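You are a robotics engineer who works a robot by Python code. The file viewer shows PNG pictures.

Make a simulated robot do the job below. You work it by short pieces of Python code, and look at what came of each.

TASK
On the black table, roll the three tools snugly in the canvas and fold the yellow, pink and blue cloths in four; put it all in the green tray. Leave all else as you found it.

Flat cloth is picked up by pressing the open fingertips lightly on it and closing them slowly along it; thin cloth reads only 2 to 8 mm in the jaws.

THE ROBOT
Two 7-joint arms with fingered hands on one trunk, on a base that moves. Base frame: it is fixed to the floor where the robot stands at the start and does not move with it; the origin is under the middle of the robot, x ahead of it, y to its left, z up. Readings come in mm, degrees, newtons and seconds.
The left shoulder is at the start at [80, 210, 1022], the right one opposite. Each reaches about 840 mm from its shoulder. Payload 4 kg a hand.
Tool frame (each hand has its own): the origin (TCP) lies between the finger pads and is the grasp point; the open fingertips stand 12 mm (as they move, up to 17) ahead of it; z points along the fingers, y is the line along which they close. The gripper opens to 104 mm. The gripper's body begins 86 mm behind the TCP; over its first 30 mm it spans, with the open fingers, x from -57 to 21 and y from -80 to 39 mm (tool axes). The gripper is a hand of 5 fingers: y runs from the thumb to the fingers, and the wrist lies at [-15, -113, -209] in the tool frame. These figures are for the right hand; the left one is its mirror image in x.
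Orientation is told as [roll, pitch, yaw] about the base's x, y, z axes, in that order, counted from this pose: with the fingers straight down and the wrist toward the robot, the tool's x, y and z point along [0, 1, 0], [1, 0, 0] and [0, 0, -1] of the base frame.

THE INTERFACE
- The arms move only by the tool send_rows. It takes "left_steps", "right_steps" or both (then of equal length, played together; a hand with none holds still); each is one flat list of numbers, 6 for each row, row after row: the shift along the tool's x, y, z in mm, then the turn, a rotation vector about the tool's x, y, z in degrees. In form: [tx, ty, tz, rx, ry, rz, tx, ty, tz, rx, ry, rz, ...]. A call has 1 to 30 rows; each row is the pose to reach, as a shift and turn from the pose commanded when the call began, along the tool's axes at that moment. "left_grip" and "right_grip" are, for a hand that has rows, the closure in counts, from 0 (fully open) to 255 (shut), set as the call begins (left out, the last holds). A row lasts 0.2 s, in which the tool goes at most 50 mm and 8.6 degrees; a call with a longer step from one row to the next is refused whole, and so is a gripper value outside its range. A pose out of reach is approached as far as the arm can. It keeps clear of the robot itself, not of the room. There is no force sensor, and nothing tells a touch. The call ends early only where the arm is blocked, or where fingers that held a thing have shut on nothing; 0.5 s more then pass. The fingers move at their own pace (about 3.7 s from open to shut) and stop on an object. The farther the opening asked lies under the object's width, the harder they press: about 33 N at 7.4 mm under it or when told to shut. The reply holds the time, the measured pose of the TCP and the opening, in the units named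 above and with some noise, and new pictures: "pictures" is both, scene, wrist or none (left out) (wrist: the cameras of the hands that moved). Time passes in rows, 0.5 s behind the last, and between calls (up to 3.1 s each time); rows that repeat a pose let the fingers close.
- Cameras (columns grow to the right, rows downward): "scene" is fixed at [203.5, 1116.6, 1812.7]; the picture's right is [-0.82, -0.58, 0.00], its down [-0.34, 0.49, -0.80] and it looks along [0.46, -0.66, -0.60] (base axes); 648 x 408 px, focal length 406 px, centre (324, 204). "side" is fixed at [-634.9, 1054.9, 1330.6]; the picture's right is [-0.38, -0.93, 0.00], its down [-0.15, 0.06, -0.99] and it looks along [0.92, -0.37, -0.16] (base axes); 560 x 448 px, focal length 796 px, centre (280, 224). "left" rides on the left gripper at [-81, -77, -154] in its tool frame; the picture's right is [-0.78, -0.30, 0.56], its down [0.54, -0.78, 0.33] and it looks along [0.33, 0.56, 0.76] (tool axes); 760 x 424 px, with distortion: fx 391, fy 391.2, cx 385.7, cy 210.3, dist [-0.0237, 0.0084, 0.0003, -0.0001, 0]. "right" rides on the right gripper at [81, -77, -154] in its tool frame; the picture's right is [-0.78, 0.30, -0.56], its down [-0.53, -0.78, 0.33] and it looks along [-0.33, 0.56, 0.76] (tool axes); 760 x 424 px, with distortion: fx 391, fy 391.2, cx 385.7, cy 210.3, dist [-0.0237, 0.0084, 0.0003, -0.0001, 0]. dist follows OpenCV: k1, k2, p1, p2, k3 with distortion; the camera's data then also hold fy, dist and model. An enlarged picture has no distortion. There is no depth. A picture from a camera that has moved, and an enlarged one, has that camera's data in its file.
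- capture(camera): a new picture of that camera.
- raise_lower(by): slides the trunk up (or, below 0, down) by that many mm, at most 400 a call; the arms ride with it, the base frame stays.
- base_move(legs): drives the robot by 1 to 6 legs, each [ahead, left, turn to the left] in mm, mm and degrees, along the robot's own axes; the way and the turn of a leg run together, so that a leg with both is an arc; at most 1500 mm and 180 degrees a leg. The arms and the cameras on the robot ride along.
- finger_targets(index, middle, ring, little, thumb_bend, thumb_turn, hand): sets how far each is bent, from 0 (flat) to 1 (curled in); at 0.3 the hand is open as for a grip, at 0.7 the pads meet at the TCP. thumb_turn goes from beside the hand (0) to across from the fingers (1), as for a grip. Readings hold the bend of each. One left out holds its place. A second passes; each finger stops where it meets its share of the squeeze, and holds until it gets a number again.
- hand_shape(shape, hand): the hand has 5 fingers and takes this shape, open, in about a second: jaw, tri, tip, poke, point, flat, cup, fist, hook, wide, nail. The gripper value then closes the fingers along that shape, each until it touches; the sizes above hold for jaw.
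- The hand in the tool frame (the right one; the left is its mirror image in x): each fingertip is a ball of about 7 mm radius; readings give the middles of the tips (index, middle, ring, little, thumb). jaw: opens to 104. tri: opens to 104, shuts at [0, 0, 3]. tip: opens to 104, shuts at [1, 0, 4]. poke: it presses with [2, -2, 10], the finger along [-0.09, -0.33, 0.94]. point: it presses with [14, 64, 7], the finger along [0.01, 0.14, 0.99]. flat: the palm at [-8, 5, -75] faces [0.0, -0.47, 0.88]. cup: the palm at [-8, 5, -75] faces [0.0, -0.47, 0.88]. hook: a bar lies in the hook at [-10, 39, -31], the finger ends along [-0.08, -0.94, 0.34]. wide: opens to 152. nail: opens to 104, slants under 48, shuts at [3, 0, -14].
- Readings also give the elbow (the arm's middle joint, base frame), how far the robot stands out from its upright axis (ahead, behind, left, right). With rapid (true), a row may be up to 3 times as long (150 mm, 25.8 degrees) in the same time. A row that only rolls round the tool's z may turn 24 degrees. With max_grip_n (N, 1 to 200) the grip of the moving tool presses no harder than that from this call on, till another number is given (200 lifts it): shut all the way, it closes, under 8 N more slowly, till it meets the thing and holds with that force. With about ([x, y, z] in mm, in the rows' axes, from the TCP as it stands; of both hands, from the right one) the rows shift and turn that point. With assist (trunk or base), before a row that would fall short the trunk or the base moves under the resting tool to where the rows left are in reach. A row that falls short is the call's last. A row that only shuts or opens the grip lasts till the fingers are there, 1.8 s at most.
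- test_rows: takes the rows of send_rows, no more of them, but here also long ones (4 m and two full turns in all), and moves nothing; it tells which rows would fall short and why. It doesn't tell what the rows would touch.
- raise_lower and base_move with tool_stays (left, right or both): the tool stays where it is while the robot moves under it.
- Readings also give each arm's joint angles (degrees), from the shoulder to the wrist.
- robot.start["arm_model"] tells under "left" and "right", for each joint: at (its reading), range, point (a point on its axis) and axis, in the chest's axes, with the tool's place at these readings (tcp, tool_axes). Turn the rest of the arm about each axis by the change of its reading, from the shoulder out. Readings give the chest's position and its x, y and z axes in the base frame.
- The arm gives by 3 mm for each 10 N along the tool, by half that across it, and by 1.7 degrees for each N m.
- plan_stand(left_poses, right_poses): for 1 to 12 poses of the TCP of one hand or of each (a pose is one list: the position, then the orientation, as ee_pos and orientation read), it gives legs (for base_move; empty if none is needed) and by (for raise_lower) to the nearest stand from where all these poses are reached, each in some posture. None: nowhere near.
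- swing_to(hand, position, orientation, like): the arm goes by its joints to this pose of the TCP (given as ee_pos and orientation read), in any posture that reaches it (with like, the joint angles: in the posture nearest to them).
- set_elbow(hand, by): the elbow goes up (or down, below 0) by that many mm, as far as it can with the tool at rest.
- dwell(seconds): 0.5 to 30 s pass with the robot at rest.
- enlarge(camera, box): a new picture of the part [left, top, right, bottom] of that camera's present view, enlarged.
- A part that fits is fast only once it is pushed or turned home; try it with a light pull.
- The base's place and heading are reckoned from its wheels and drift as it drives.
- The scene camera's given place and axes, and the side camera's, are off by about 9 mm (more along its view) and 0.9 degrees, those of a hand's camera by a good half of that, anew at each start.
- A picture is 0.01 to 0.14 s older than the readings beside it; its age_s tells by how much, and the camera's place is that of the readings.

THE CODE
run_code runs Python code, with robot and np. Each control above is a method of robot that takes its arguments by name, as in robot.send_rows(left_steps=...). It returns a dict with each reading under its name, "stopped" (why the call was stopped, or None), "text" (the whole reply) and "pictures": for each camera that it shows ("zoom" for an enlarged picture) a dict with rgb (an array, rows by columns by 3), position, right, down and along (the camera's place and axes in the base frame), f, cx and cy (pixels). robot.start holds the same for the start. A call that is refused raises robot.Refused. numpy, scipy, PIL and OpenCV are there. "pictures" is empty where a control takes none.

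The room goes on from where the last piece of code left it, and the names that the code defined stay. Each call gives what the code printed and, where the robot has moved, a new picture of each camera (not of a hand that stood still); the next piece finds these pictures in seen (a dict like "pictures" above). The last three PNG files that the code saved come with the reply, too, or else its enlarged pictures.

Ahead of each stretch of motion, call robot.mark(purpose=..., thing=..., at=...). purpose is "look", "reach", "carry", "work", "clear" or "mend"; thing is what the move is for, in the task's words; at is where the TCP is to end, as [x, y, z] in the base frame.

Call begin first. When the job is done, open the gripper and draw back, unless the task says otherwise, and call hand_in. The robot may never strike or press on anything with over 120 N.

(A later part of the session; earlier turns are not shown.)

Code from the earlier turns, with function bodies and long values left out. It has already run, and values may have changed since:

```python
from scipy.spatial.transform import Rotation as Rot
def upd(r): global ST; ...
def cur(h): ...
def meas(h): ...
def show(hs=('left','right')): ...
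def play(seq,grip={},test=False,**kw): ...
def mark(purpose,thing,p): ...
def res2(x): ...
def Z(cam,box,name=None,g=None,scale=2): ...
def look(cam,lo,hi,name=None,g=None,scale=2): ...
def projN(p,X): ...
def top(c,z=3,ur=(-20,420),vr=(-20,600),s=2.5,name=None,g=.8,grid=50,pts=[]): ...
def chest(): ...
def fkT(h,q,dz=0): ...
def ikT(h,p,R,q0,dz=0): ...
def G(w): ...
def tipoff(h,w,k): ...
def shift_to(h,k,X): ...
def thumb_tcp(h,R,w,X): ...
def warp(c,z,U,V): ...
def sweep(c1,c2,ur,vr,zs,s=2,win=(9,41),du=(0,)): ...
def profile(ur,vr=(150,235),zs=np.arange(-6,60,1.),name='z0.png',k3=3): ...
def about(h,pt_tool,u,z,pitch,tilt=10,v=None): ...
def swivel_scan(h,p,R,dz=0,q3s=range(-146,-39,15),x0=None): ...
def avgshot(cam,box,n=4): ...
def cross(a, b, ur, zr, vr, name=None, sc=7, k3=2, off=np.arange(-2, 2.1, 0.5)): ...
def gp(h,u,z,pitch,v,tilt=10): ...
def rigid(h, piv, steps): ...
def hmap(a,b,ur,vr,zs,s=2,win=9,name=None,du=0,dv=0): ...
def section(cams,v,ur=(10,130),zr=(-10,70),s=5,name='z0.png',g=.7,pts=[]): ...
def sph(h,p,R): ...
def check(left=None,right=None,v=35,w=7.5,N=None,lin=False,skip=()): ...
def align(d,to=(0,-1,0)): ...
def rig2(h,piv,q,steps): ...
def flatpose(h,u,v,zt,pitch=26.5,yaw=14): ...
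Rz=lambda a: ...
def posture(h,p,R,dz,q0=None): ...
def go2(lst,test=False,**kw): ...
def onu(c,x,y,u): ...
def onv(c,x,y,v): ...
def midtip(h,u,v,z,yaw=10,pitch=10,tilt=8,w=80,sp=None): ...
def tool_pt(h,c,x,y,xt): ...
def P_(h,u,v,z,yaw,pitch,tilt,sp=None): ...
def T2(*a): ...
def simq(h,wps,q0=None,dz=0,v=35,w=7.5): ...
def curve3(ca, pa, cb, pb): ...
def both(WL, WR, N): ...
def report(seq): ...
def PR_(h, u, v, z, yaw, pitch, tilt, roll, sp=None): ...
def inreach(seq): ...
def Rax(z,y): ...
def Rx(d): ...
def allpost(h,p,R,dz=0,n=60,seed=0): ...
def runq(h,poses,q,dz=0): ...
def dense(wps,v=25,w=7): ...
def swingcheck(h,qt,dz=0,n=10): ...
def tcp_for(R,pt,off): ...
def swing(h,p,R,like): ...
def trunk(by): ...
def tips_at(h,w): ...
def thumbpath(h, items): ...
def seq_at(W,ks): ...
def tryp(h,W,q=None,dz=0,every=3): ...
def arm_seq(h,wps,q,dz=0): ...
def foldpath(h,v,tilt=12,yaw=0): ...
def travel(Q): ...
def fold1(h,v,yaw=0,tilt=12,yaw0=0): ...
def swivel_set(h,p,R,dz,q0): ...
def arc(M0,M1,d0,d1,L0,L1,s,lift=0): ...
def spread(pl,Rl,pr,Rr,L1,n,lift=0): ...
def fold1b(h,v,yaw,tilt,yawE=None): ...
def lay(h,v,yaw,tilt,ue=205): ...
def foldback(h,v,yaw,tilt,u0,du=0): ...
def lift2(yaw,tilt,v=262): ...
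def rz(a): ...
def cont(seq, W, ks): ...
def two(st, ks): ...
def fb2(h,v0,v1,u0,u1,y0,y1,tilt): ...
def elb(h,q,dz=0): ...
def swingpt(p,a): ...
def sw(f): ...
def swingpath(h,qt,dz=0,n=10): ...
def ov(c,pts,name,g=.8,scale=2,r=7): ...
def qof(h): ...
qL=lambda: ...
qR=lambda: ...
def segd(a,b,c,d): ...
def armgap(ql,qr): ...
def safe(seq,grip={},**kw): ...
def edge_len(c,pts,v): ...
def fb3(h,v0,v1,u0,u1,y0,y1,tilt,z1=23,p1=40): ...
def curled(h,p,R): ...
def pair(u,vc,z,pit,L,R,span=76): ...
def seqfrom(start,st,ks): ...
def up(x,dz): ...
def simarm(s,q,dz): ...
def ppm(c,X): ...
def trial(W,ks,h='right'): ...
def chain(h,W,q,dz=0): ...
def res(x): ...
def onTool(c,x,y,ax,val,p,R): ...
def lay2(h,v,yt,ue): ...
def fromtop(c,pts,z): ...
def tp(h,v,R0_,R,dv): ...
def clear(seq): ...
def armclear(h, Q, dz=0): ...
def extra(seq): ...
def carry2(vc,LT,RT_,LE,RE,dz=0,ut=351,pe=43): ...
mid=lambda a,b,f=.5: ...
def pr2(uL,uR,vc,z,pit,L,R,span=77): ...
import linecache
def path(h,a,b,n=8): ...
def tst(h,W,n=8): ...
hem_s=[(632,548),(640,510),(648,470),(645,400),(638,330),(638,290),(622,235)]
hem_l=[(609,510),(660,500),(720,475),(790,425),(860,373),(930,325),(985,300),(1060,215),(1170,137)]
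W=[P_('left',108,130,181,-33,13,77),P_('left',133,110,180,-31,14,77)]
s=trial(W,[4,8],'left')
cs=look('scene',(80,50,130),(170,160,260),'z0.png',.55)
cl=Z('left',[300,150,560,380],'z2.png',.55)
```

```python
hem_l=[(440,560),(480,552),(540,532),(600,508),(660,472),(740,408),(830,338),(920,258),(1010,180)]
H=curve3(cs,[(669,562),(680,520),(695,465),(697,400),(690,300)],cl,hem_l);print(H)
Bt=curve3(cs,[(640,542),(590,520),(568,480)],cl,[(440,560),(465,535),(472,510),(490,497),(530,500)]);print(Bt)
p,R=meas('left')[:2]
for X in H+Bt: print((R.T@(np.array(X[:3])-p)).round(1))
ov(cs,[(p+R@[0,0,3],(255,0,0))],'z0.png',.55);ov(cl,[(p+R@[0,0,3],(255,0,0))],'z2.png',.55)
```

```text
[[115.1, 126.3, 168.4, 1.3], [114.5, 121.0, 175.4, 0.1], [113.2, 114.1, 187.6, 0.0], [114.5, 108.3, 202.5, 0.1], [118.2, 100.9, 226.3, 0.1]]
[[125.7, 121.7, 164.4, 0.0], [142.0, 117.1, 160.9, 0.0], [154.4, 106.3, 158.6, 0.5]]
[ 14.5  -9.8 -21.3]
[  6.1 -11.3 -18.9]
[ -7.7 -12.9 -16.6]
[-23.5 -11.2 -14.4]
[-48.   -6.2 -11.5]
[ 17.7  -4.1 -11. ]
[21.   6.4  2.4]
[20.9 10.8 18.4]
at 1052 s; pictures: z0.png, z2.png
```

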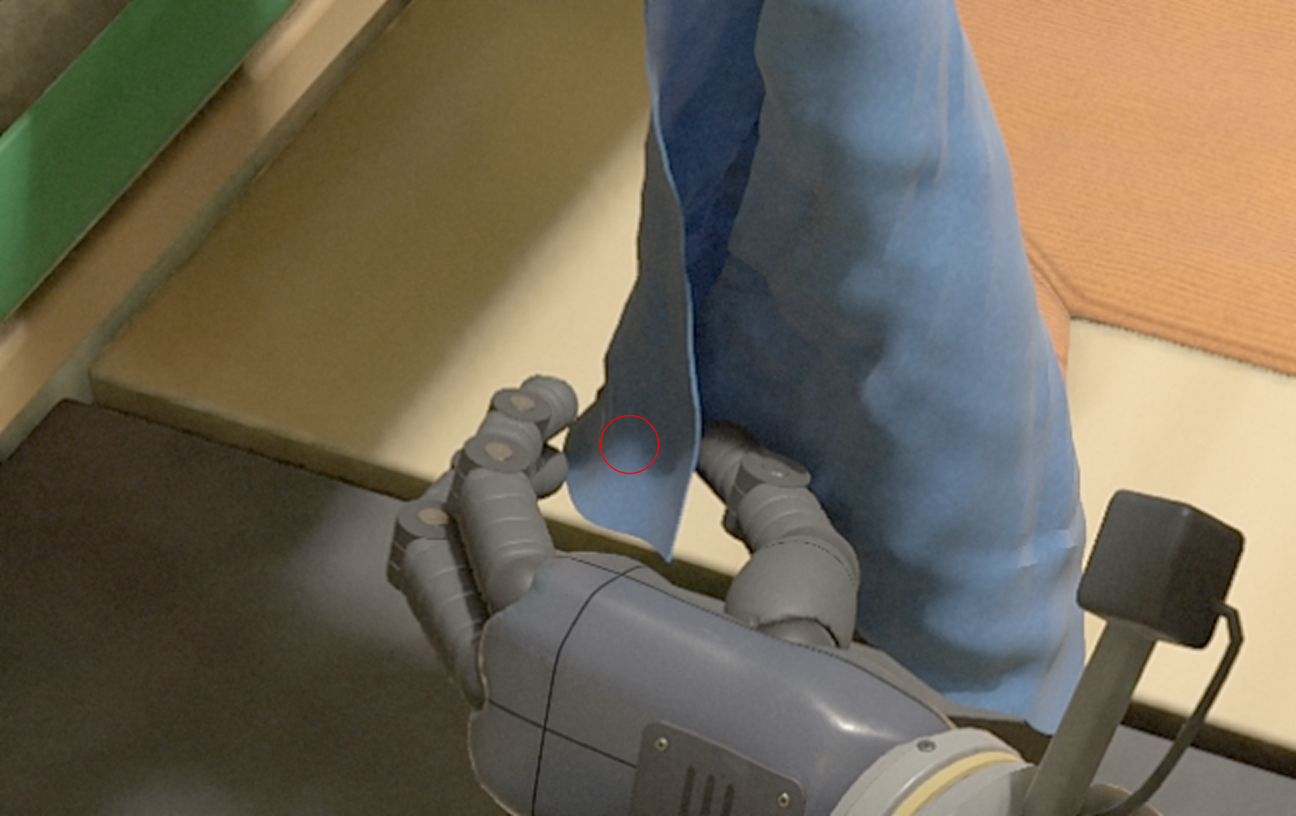

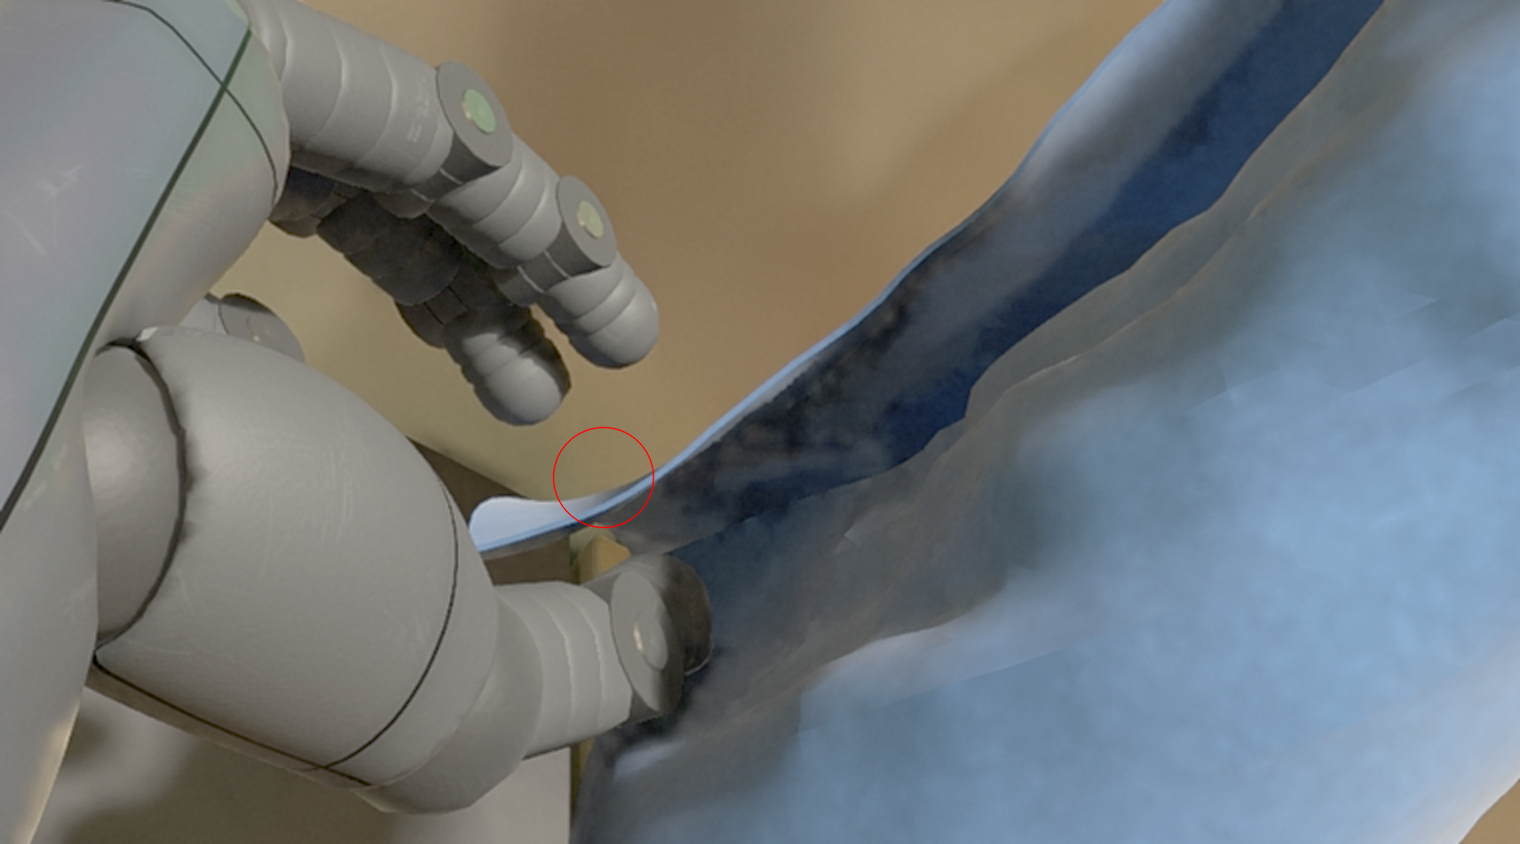

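```python
play({'left':[cur('left')]},{'left':255},max_grip_n=20)
show(['left'])
cs=look('scene',(60,20,110),(170,170,400),'z0.png',.55)
cl=Z('left',[300,120,640,400],'z2.png',.55)
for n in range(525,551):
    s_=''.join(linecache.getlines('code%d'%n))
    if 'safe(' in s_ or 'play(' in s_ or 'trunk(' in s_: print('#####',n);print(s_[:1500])
```

```text
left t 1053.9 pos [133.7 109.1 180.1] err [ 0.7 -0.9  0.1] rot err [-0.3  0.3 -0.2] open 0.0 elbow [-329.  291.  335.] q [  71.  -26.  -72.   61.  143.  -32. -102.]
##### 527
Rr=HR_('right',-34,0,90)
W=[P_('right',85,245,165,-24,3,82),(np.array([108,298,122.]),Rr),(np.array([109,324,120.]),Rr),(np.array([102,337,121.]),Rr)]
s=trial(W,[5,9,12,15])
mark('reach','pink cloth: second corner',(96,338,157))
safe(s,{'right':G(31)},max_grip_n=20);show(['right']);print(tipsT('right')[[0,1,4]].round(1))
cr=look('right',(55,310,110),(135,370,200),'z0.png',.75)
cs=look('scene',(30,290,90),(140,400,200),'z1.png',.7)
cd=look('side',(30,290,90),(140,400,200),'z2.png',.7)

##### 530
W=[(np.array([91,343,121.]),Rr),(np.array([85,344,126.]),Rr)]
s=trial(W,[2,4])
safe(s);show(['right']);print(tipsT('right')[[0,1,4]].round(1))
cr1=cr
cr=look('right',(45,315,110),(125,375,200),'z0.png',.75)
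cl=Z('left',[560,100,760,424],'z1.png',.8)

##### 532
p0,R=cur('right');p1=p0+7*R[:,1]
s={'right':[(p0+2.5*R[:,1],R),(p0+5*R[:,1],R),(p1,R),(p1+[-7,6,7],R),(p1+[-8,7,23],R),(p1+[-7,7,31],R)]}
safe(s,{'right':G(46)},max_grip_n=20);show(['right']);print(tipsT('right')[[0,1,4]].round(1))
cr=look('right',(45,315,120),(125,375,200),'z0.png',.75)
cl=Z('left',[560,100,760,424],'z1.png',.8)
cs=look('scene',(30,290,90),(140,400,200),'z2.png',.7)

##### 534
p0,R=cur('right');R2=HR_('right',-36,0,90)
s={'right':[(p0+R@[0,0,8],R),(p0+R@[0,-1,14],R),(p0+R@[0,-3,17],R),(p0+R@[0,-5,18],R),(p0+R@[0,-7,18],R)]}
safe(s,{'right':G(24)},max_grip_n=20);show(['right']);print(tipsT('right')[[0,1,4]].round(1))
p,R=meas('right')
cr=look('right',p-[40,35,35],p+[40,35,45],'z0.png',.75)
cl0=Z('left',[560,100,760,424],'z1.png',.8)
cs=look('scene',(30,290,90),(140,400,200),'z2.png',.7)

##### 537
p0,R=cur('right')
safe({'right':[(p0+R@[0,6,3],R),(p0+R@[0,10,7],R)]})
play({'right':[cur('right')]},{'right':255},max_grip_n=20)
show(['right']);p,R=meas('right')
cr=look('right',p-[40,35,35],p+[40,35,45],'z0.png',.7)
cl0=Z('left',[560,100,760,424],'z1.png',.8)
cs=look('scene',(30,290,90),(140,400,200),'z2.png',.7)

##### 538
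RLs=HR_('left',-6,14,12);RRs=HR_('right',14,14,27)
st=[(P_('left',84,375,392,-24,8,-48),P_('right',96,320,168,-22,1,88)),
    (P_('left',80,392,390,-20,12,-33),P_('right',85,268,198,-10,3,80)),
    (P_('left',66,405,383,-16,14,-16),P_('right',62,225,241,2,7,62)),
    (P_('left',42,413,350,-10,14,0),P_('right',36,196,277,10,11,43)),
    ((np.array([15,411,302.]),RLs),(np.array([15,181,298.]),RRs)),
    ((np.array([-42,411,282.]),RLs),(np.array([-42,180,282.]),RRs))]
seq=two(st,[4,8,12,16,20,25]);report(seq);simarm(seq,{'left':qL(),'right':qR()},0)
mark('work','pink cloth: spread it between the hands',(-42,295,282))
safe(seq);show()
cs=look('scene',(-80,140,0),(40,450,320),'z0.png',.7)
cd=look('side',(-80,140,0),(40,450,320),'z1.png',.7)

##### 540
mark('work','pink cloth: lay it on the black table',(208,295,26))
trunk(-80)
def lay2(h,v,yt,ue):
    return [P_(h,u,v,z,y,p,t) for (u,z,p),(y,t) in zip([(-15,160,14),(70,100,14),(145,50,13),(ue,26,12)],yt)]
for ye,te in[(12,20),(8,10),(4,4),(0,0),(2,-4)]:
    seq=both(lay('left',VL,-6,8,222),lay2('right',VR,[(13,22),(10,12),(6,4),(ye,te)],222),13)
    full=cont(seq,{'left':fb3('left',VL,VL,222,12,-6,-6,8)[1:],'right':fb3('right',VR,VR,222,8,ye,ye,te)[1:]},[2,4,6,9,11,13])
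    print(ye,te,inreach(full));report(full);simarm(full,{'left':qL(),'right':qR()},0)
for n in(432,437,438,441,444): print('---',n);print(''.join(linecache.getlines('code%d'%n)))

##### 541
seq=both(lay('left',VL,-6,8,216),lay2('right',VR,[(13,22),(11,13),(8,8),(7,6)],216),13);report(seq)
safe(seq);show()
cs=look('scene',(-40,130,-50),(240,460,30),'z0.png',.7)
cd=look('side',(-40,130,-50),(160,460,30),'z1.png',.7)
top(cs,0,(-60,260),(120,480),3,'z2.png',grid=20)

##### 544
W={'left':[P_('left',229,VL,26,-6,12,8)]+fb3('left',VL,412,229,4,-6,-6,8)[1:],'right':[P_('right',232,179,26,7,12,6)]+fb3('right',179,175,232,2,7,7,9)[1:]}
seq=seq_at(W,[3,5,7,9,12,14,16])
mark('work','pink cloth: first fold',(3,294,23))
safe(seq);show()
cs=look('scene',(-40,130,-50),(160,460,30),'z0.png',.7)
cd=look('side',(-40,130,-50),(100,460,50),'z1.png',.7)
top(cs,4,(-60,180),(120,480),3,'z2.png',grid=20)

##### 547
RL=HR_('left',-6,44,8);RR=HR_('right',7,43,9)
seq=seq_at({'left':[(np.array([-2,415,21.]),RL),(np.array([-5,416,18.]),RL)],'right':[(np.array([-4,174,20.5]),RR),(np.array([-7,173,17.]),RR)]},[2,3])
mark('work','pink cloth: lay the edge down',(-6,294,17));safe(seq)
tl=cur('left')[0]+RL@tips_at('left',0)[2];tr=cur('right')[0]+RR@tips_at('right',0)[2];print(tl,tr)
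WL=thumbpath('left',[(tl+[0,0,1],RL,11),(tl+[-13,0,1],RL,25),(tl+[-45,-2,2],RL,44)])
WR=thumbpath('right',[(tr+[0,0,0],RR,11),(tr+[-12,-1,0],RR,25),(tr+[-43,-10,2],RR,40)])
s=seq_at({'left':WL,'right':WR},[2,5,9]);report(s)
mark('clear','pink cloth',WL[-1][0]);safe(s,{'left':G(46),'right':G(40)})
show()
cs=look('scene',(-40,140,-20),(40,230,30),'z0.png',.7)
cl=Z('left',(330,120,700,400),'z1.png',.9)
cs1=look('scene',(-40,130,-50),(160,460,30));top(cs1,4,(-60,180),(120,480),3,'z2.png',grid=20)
at 1054 s; pictures: scene, left, side, z0.png, z2.png
```

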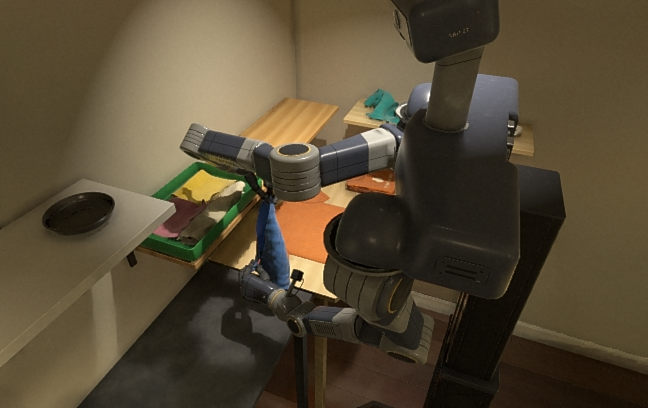

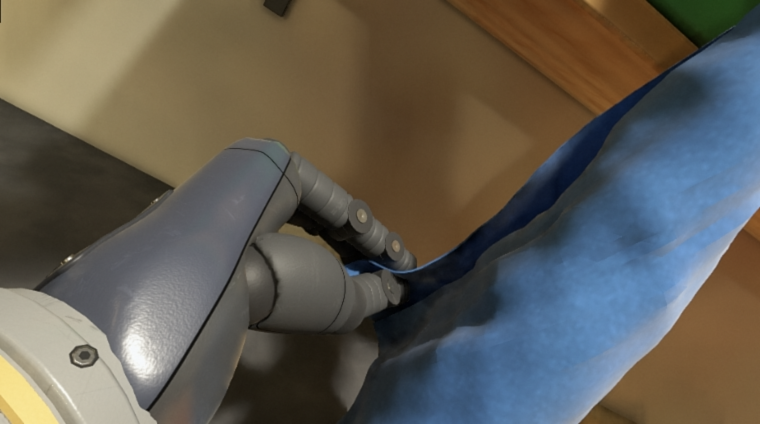

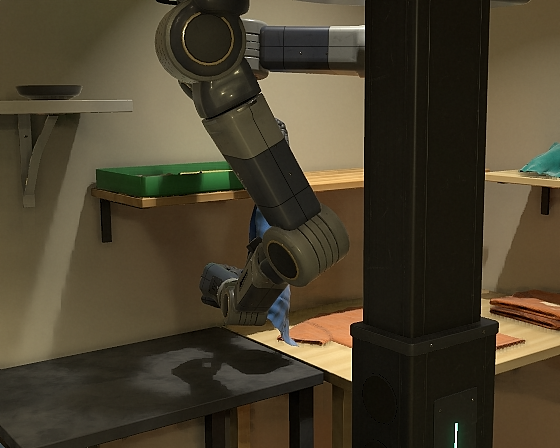

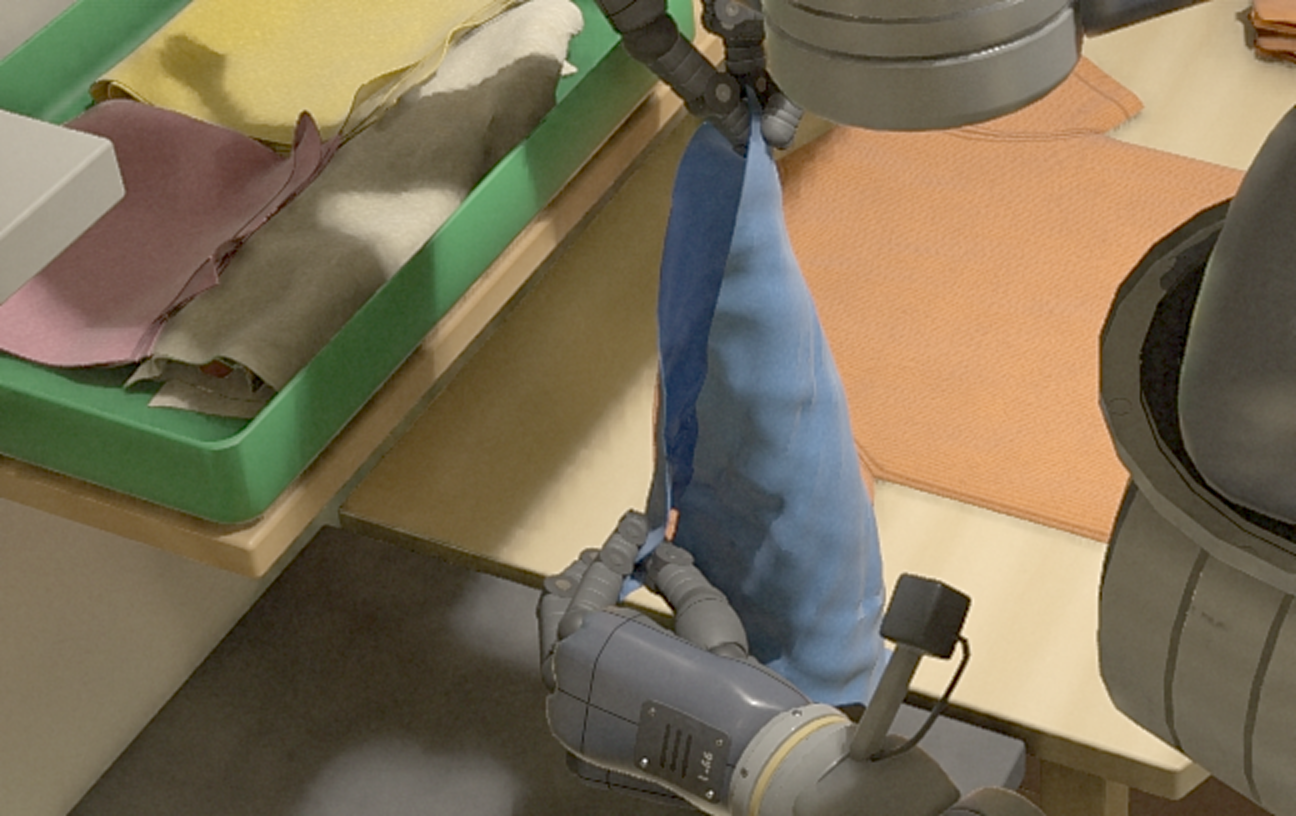

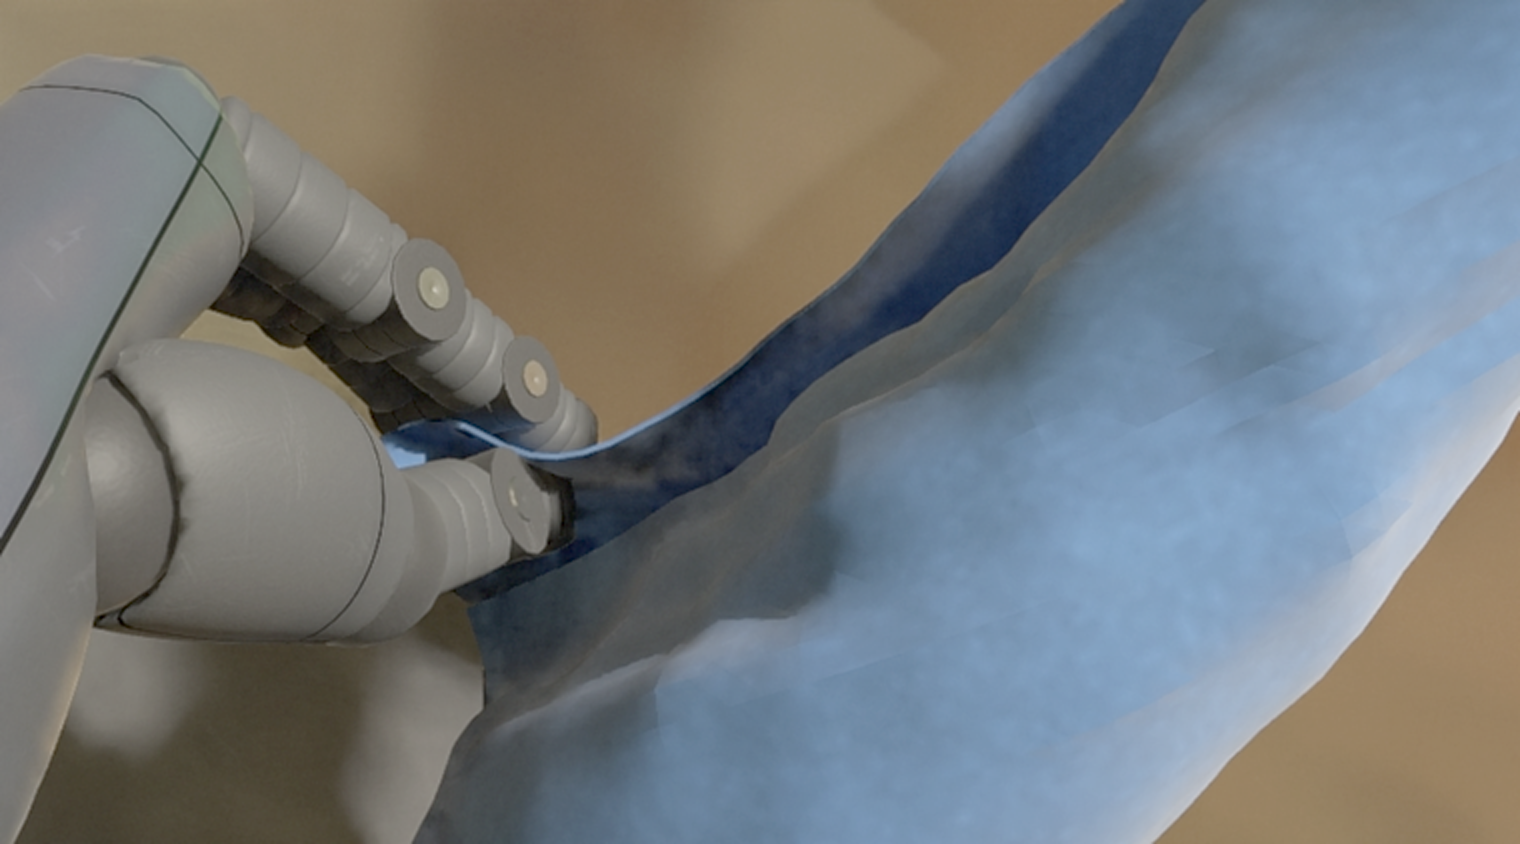

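```python
st=[(P_('left',112,150,188,-24,12,72),P_('right',86,60,388,-80,8,-28)),
    (P_('left',75,205,212,-12,10,60),P_('right',78,70,386,-40,11,-24)),
    (P_('left',52,275,250,-7,10,42),P_('right',66,88,365,-12,14,-6)),
    (P_('left',38,344,288,-6,12,24),P_('right',42,126,322,2,14,14)),
    (P_('left',12,407,300,-6,14,10),P_('right',12,185,300,12,14,25)),
    (P_('left',-42,408,284,-6,14,10),P_('right',-42,185,284,13,14,25))]
seq=two(st,[6,12,17,21,25,30]);report(seq);extra(seq);simarm(seq,{'left':qL(),'right':qR()},0);print(inreach(seq))
for h in seq:
    Rs=[cur(h)[1]]+[R for p,R in seq[h]]
    print(h,np.round([np.degrees(Rot.from_matrix(a.T@b).magnitude()) for a,b in zip(Rs[:-1],Rs[1:])],1))
```

```text
rows 30 span 218 223 {'rtray': (36, 0, 11), 'hands': (87, 16, (0, 0))}
{}
   left (6, np.float64(0.0), 71, 14) [ 15. -47.   5. 141.  28. -48. -19.] [-488.  348.  411.]
   right (2, np.float64(21.1), 119, 44) [-105.   73.  145.  133. -157.   74.  104.] [-351.  270.  531.]
right hand would fall short: row 15 (row 15: the arm would meet the robot's body; short by 6.0 mm and 6.0 degrees; another posture of the arm reaches the last pose; with assist the robot looks for a place from which the rows are in reach)
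False
left [1.3 1.3 1.3 1.3 1.3 1.3 2.6 2.6 2.6 2.6 2.6 2.6 3.6 3.6 3.6 3.6 3.6 4.5 4.5 4.5 4.5 3.5 3.5 3.5 3.5 0.  0.  0.  0.  0. ]
right [6.3 6.3 6.3 6.3 6.3 6.3 6.8 6.8 6.8 6.8 6.8 6.8 7.3 7.3 7.3 7.3 7.3 6.8 6.8 6.8 6.8 4.1 4.1 4.1 4.1 0.2 0.2 0.2 0.2 0.2]
at 1054 s; pictures: scene, side
```

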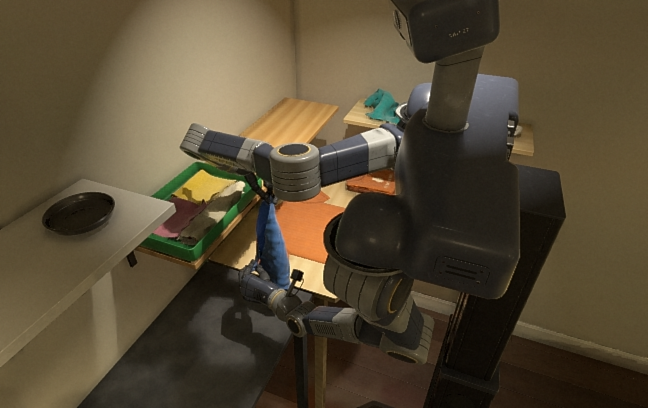

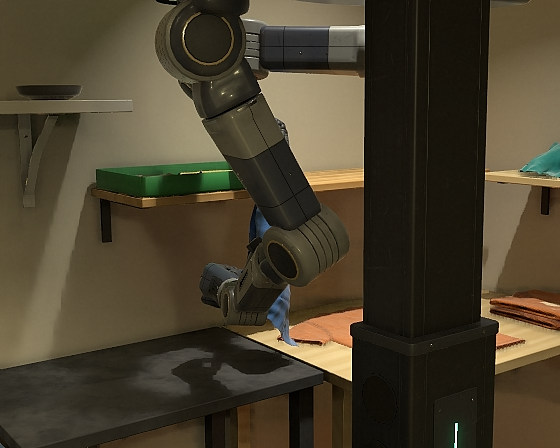

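```python
m=runq('right',seq['right'][:16],qR())
for i,q in enumerate(m[4]): print(i+1,q.round(),elb('right',q))
# would the rest of the path work from the low-elbow posture?
q0=ikT('right',*seq['right'][11],[-44,29,2,102,-71,-115,16])[0];print(q0.round(),elb('right',q0))
m=runq('right',seq['right'][11:],q0);print(m[:4],m[4][-1].round(),elb('right',m[4][-1]))
m=runq('left',seq['left'],qL())
for i,q in enumerate(m[4]):
    if i%3==2: print(i+1,q.round(),elb('left',q))
```

```text
1 [ -48.   90.   98.   60. -135. -113.   87.] [-77. 229. 605.]
2 [ -51.   90.   98.   61. -137. -110.   82.] [-89. 238. 603.]
3 [ -54.   89.   97.   63. -139. -106.   78.] [-102.  246.  602.]
4 [ -57.   89.   97.   66. -140. -103.   74.] [-116.  255.  600.]
5 [ -60.   89.   97.   68. -141.  -99.   70.] [-131.  263.  599.]
6 [ -63.   89.   97.   71. -142.  -94.   66.] [-147.  270.  598.]
7 [ -68.   89.   97.   76. -142.  -89.   62.] [-169.  278.  598.]
8 [ -72.   89.   96.   80. -142.  -83.   59.] [-191.  284.  597.]
9 [ -77.   88.   97.   85. -142.  -76.   55.] [-214.  288.  597.]
10 [ -81.   89.   97.   90. -141.  -70.   51.] [-236.  291.  597.]
11 [ -85.   89.   98.   95. -140.  -63.   48.] [-258.  292.  599.]
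12 [ -89.   89.   99.   99. -139.  -56.   44.] [-279.  292.  601.]
13 [ -93.   92.  100.  106. -135.  -47.   39.] [-298.  290.  615.]
14 [ -95.   95.  103.  112. -131.  -36.   34.] [-311.  287.  634.]
15 [ -96.  101.  108.  118. -126.  -24.   27.] [-313.  281.  665.]
16 [ -92.  112.  118.  123. -126.   -6.   21.] [-291.  266.  722.]
[ -58.   36.   25.   99.  -79. -113.   25.] [-186.  133.  348.]
(2, np.float64(0.0), 238, 10) [-55. -35.  14. 133.  -3. -44.  43.] [-372. -162.  368.]
3 [ 58. -21. -66.  68. 142. -26. -95.] [-340.  323.  325.]
6 [ 39. -17. -51.  76. 135. -20. -83.] [-354.  359.  320.]
9 [ 12. -17. -26.  87. 105. -16. -50.] [-367.  399.  320.]
12 [ 10. -20. -17.  97.  72. -27. -21.] [-385.  397.  327.]
15 [ 13. -23. -14. 109.  49. -38.  -8.] [-399.  384.  335.]
18 [ 15. -24. -10. 121.  35. -50.  -2.] [-400.  378.  336.]
21 [ 16. -23.  -8. 131.  23. -60.  -1.] [-396.  376.  334.]
24 [ 17. -25.  -1. 136.  21. -63.  -9.] [-404.  368.  340.]
27 [ 17. -34.   0. 140.  20. -58. -12.] [-440.  357.  364.]
30 [ 15. -47.   5. 141.  28. -48. -19.] [-488.  348.  411.]
at 1054 s; pictures: none, as the robot has not moved
```

```python
for k in (7,8,9,10):
    q0=ikT('right',*seq['right'][k],[-50,45,30,90,-85,-115,35])[0]
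    m=runq('right',seq['right'][k:],q0);print(k,q0.round(),elb('right',q0),'->',m[:4],m[4][-1].round(),elb('right',m[4][-1]))
    print([elb('right',q).astype(int).tolist() for q in m[4][::3]])
```

```text
7 [ -61.   55.   49.   80. -100. -113.   40.] [-162.  208.  419.] -> (2, np.float64(0.0), 202, 12) [-72. -39.  23. 133.  -9. -45.  58.] [-328. -198.  379.]
[[-162, 208, 419], [-209, 191, 384], [-248, 154, 350], [-276, 69, 312], [-283, -83, 312], [-295, -142, 335], [-303, -173, 354], [-321, -193, 372]]
8 [ -61.   50.   42.   85.  -95. -113.   36.] [-170.  192.  397.] -> (2, np.float64(0.0), 215, 11) [-68. -38.  20. 133.  -8. -44.  54.] [-341. -189.  375.]
[[-170, 192, 397], [-213, 167, 363], [-247, 118, 330], [-272, 23, 303], [-302, -111, 322], [-306, -137, 334], [-320, -169, 355], [-341, -189, 375]]
9 [ -61.   45.   37.   90.  -90. -113.   32.] [-177.  173.  378.] -> (2, np.float64(0.0), 225, 11) [-64. -37.  18. 133.  -6. -44.  50.] [-352. -180.  373.]
[[-177, 173, 378], [-215, 143, 346], [-249, 80, 315], [-280, -23, 302], [-313, -112, 324], [-319, -140, 338], [-337, -167, 358]]
10 [ -60.   40.   31.   95.  -84. -113.   28.] [-183.  154.  362.] -> (2, np.float64(0.0), 232, 10) [-60. -36.  16. 133.  -5. -44.  46.] [-362. -171.  370.]
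[[-183, 154, 362], [-218, 116, 332], [-255, 41, 306], [-298, -60, 308], [-320, -109, 325], [-333, -139, 341], [-353, -165, 362]]
at 1054 s; pictures: none, as the robot has not moved
```

```python
s1={h:seq[h][:8] for h in seq};SEQ_SP=seq
mark('work','blue cloth: spread it between the hands',(-42,296,284))
safe(s1)
r=upd(robot.set_elbow(hand='right',by=-190));print(r['stopped']);show()
s2={h:SEQ_SP[h][8:] for h in SEQ_SP}
simarm(s2,{'left':qL(),'right':qR()},0);print(inreach(s2))
```

```text
None
left t 1058.8 pos [100.5 164.8 194.2] err [-0.3 -1.4  0.6] rot err [-0.2  0.3  0.2] open 0.0 elbow [-365.  389.  318.] q [ 20. -16. -35.  83. 119. -15. -65.]
right t 1058.8 pos [ 84.6  61.8 388.3] err [ 0.4 -0.7  0.5] rot err [-0.2 -0.  -0.1] open 0.0 elbow [-164.  210.  419.] q [ -61.   55.   49.   81. -101. -112.   40.]
   left (5, np.float64(0.0), 72, 14) [ 15. -46.   5. 141.  28. -48. -19.] [-488.  349.  410.]
   right (5, np.float64(0.0), 200, 13) [-73. -39.  23. 134.  -9. -45.  58.] [-328. -199.  379.]
True
at 1060 s; pictures: scene, right, left, side
```

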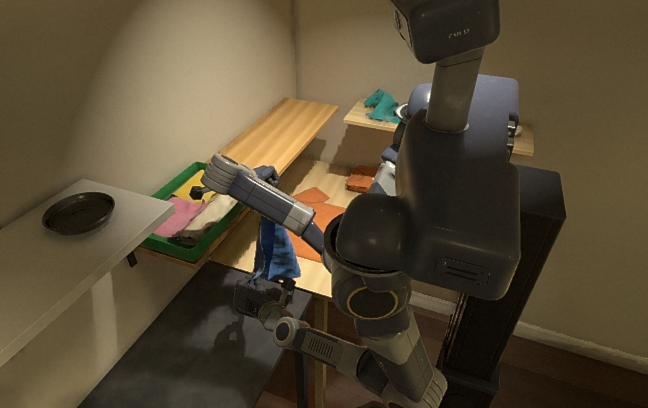

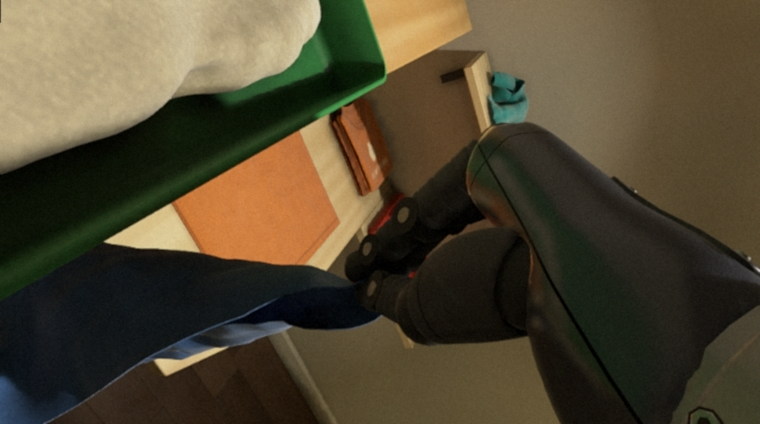

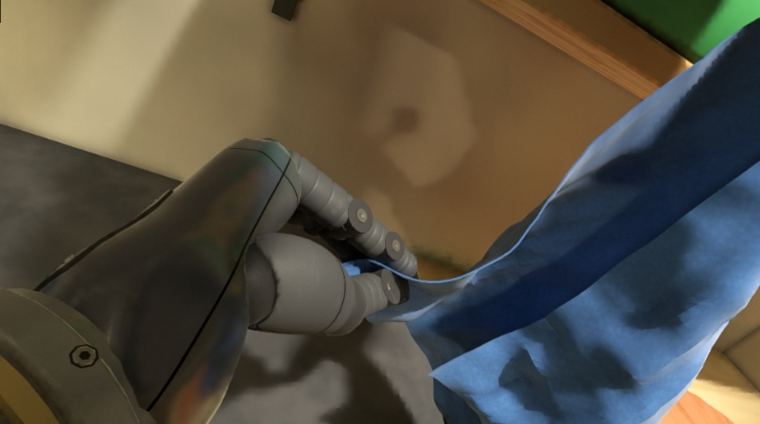

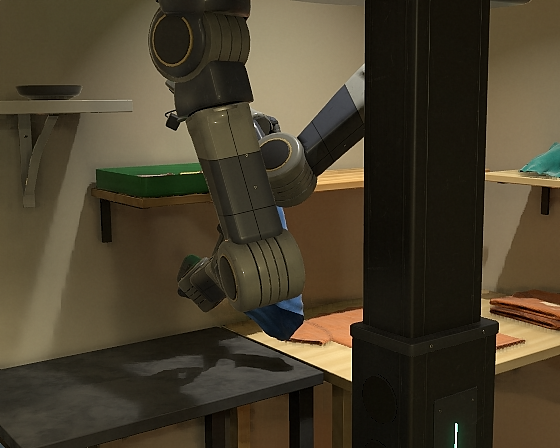

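```python
safe(s2);show()
cs=look('scene',(-80,140,0),(40,450,320),'z0.png',.6)
cd=look('side',(-80,140,0),(40,450,320),'z1.png',.6)
```

```text
left t 1065.8 pos [-41.4 407.1 284.1] err [ 0.6 -0.9  0.1] rot err [-0.1  0.4 -0.1] open 0.0 elbow [-499.  397.  412.] q [  2. -47.  10. 141.  22. -45.  -7.]
right t 1065.8 pos [-42.3 183.6 283.9] err [-0.3 -1.4 -0.1] rot err [-0.2  0.2  0. ] open 0.0 elbow [-324. -203.  383.] q [-75. -40.  24. 134.  -9. -45.  59.]
at 1066 s; pictures: scene, right, left, side, z0.png, z1.png
```

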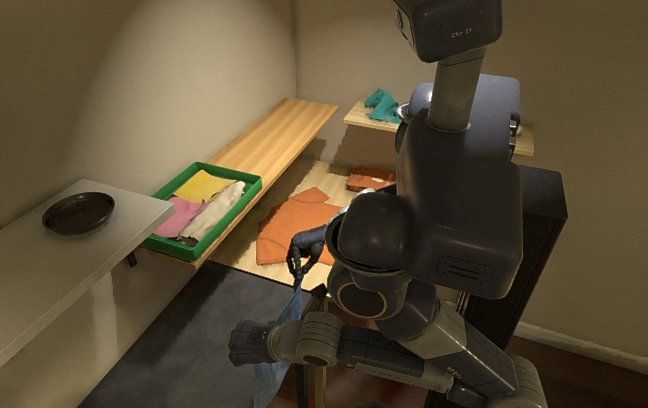

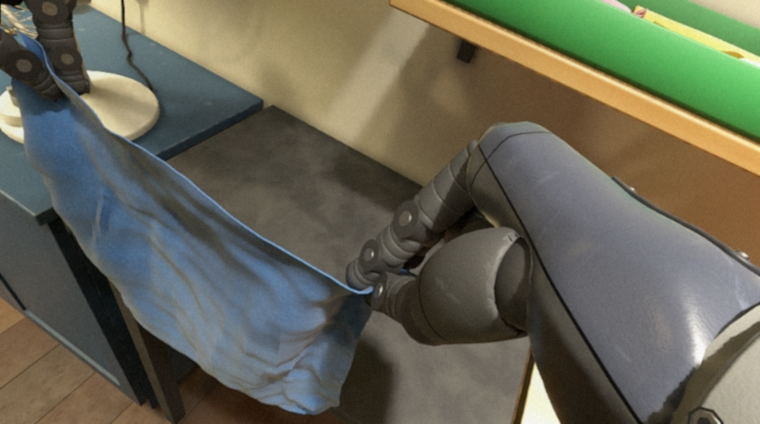

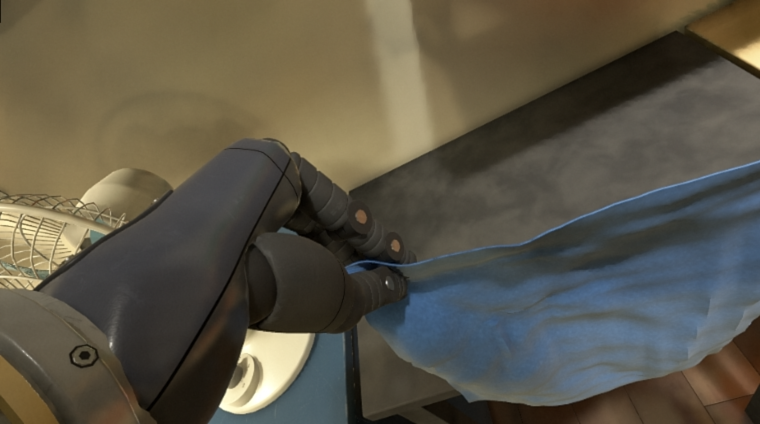

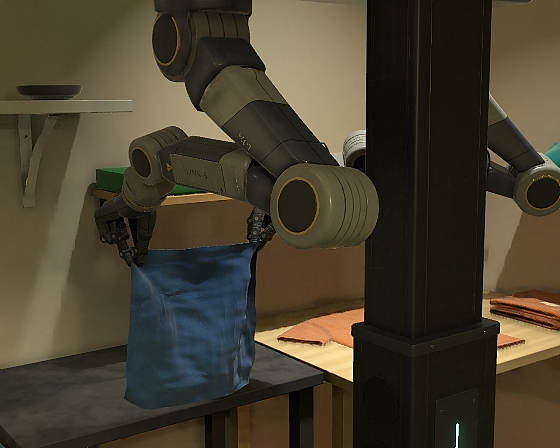

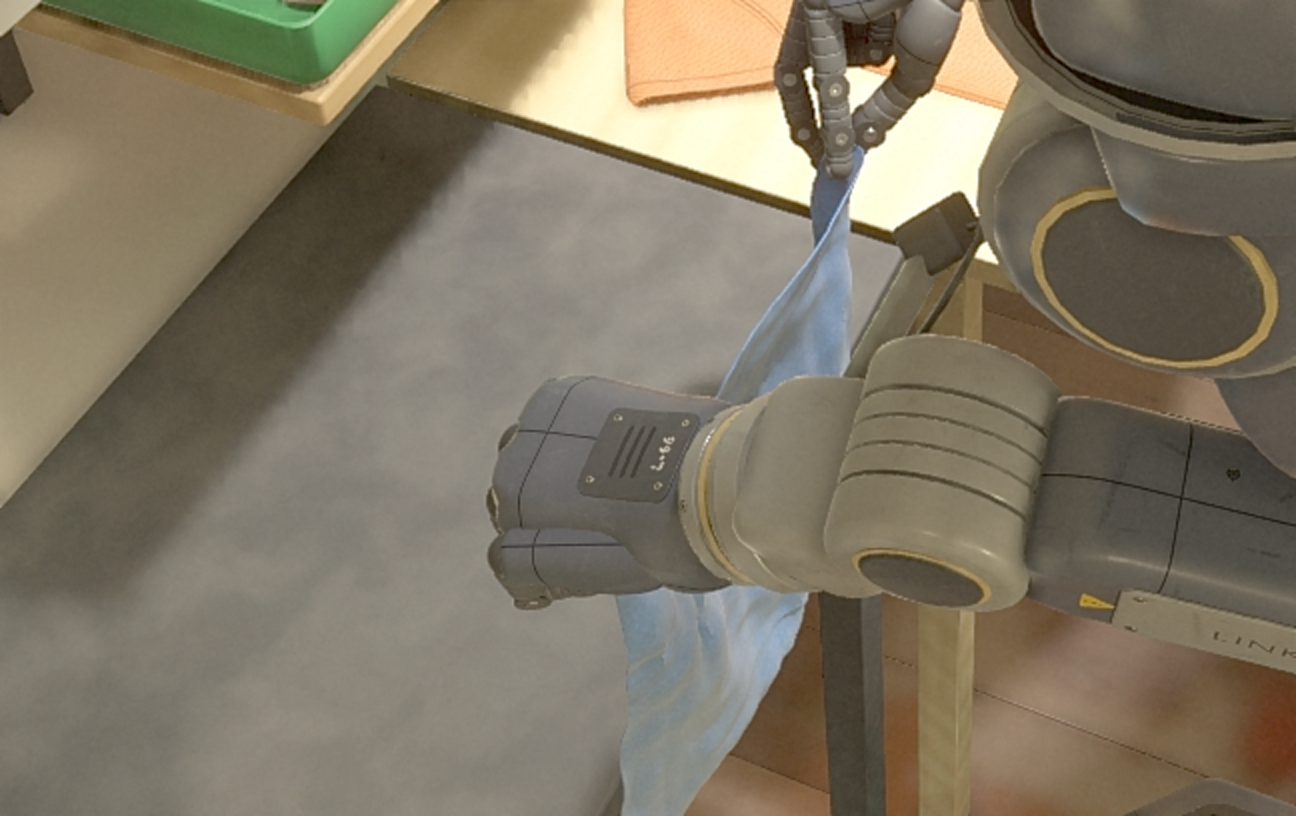

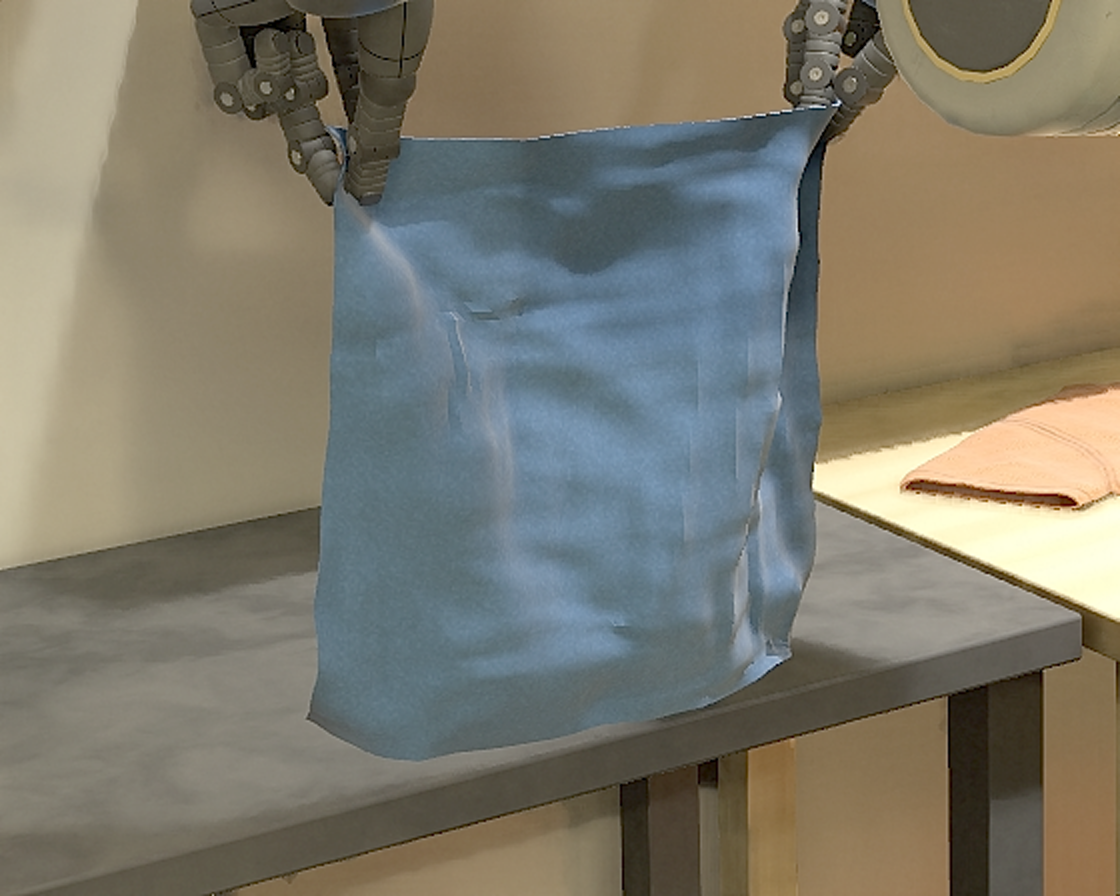

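```python
cr=Z('right',[0,0,480,424],'z0.png',.6)
cl=Z('left',[320,120,760,424],'z2.png',.6)
cd=look('side',(-80,140,0),(40,450,320),'z1.png',.6)
```

```text
at 1067 s; pictures: z0.png, z2.png, z1.png
```

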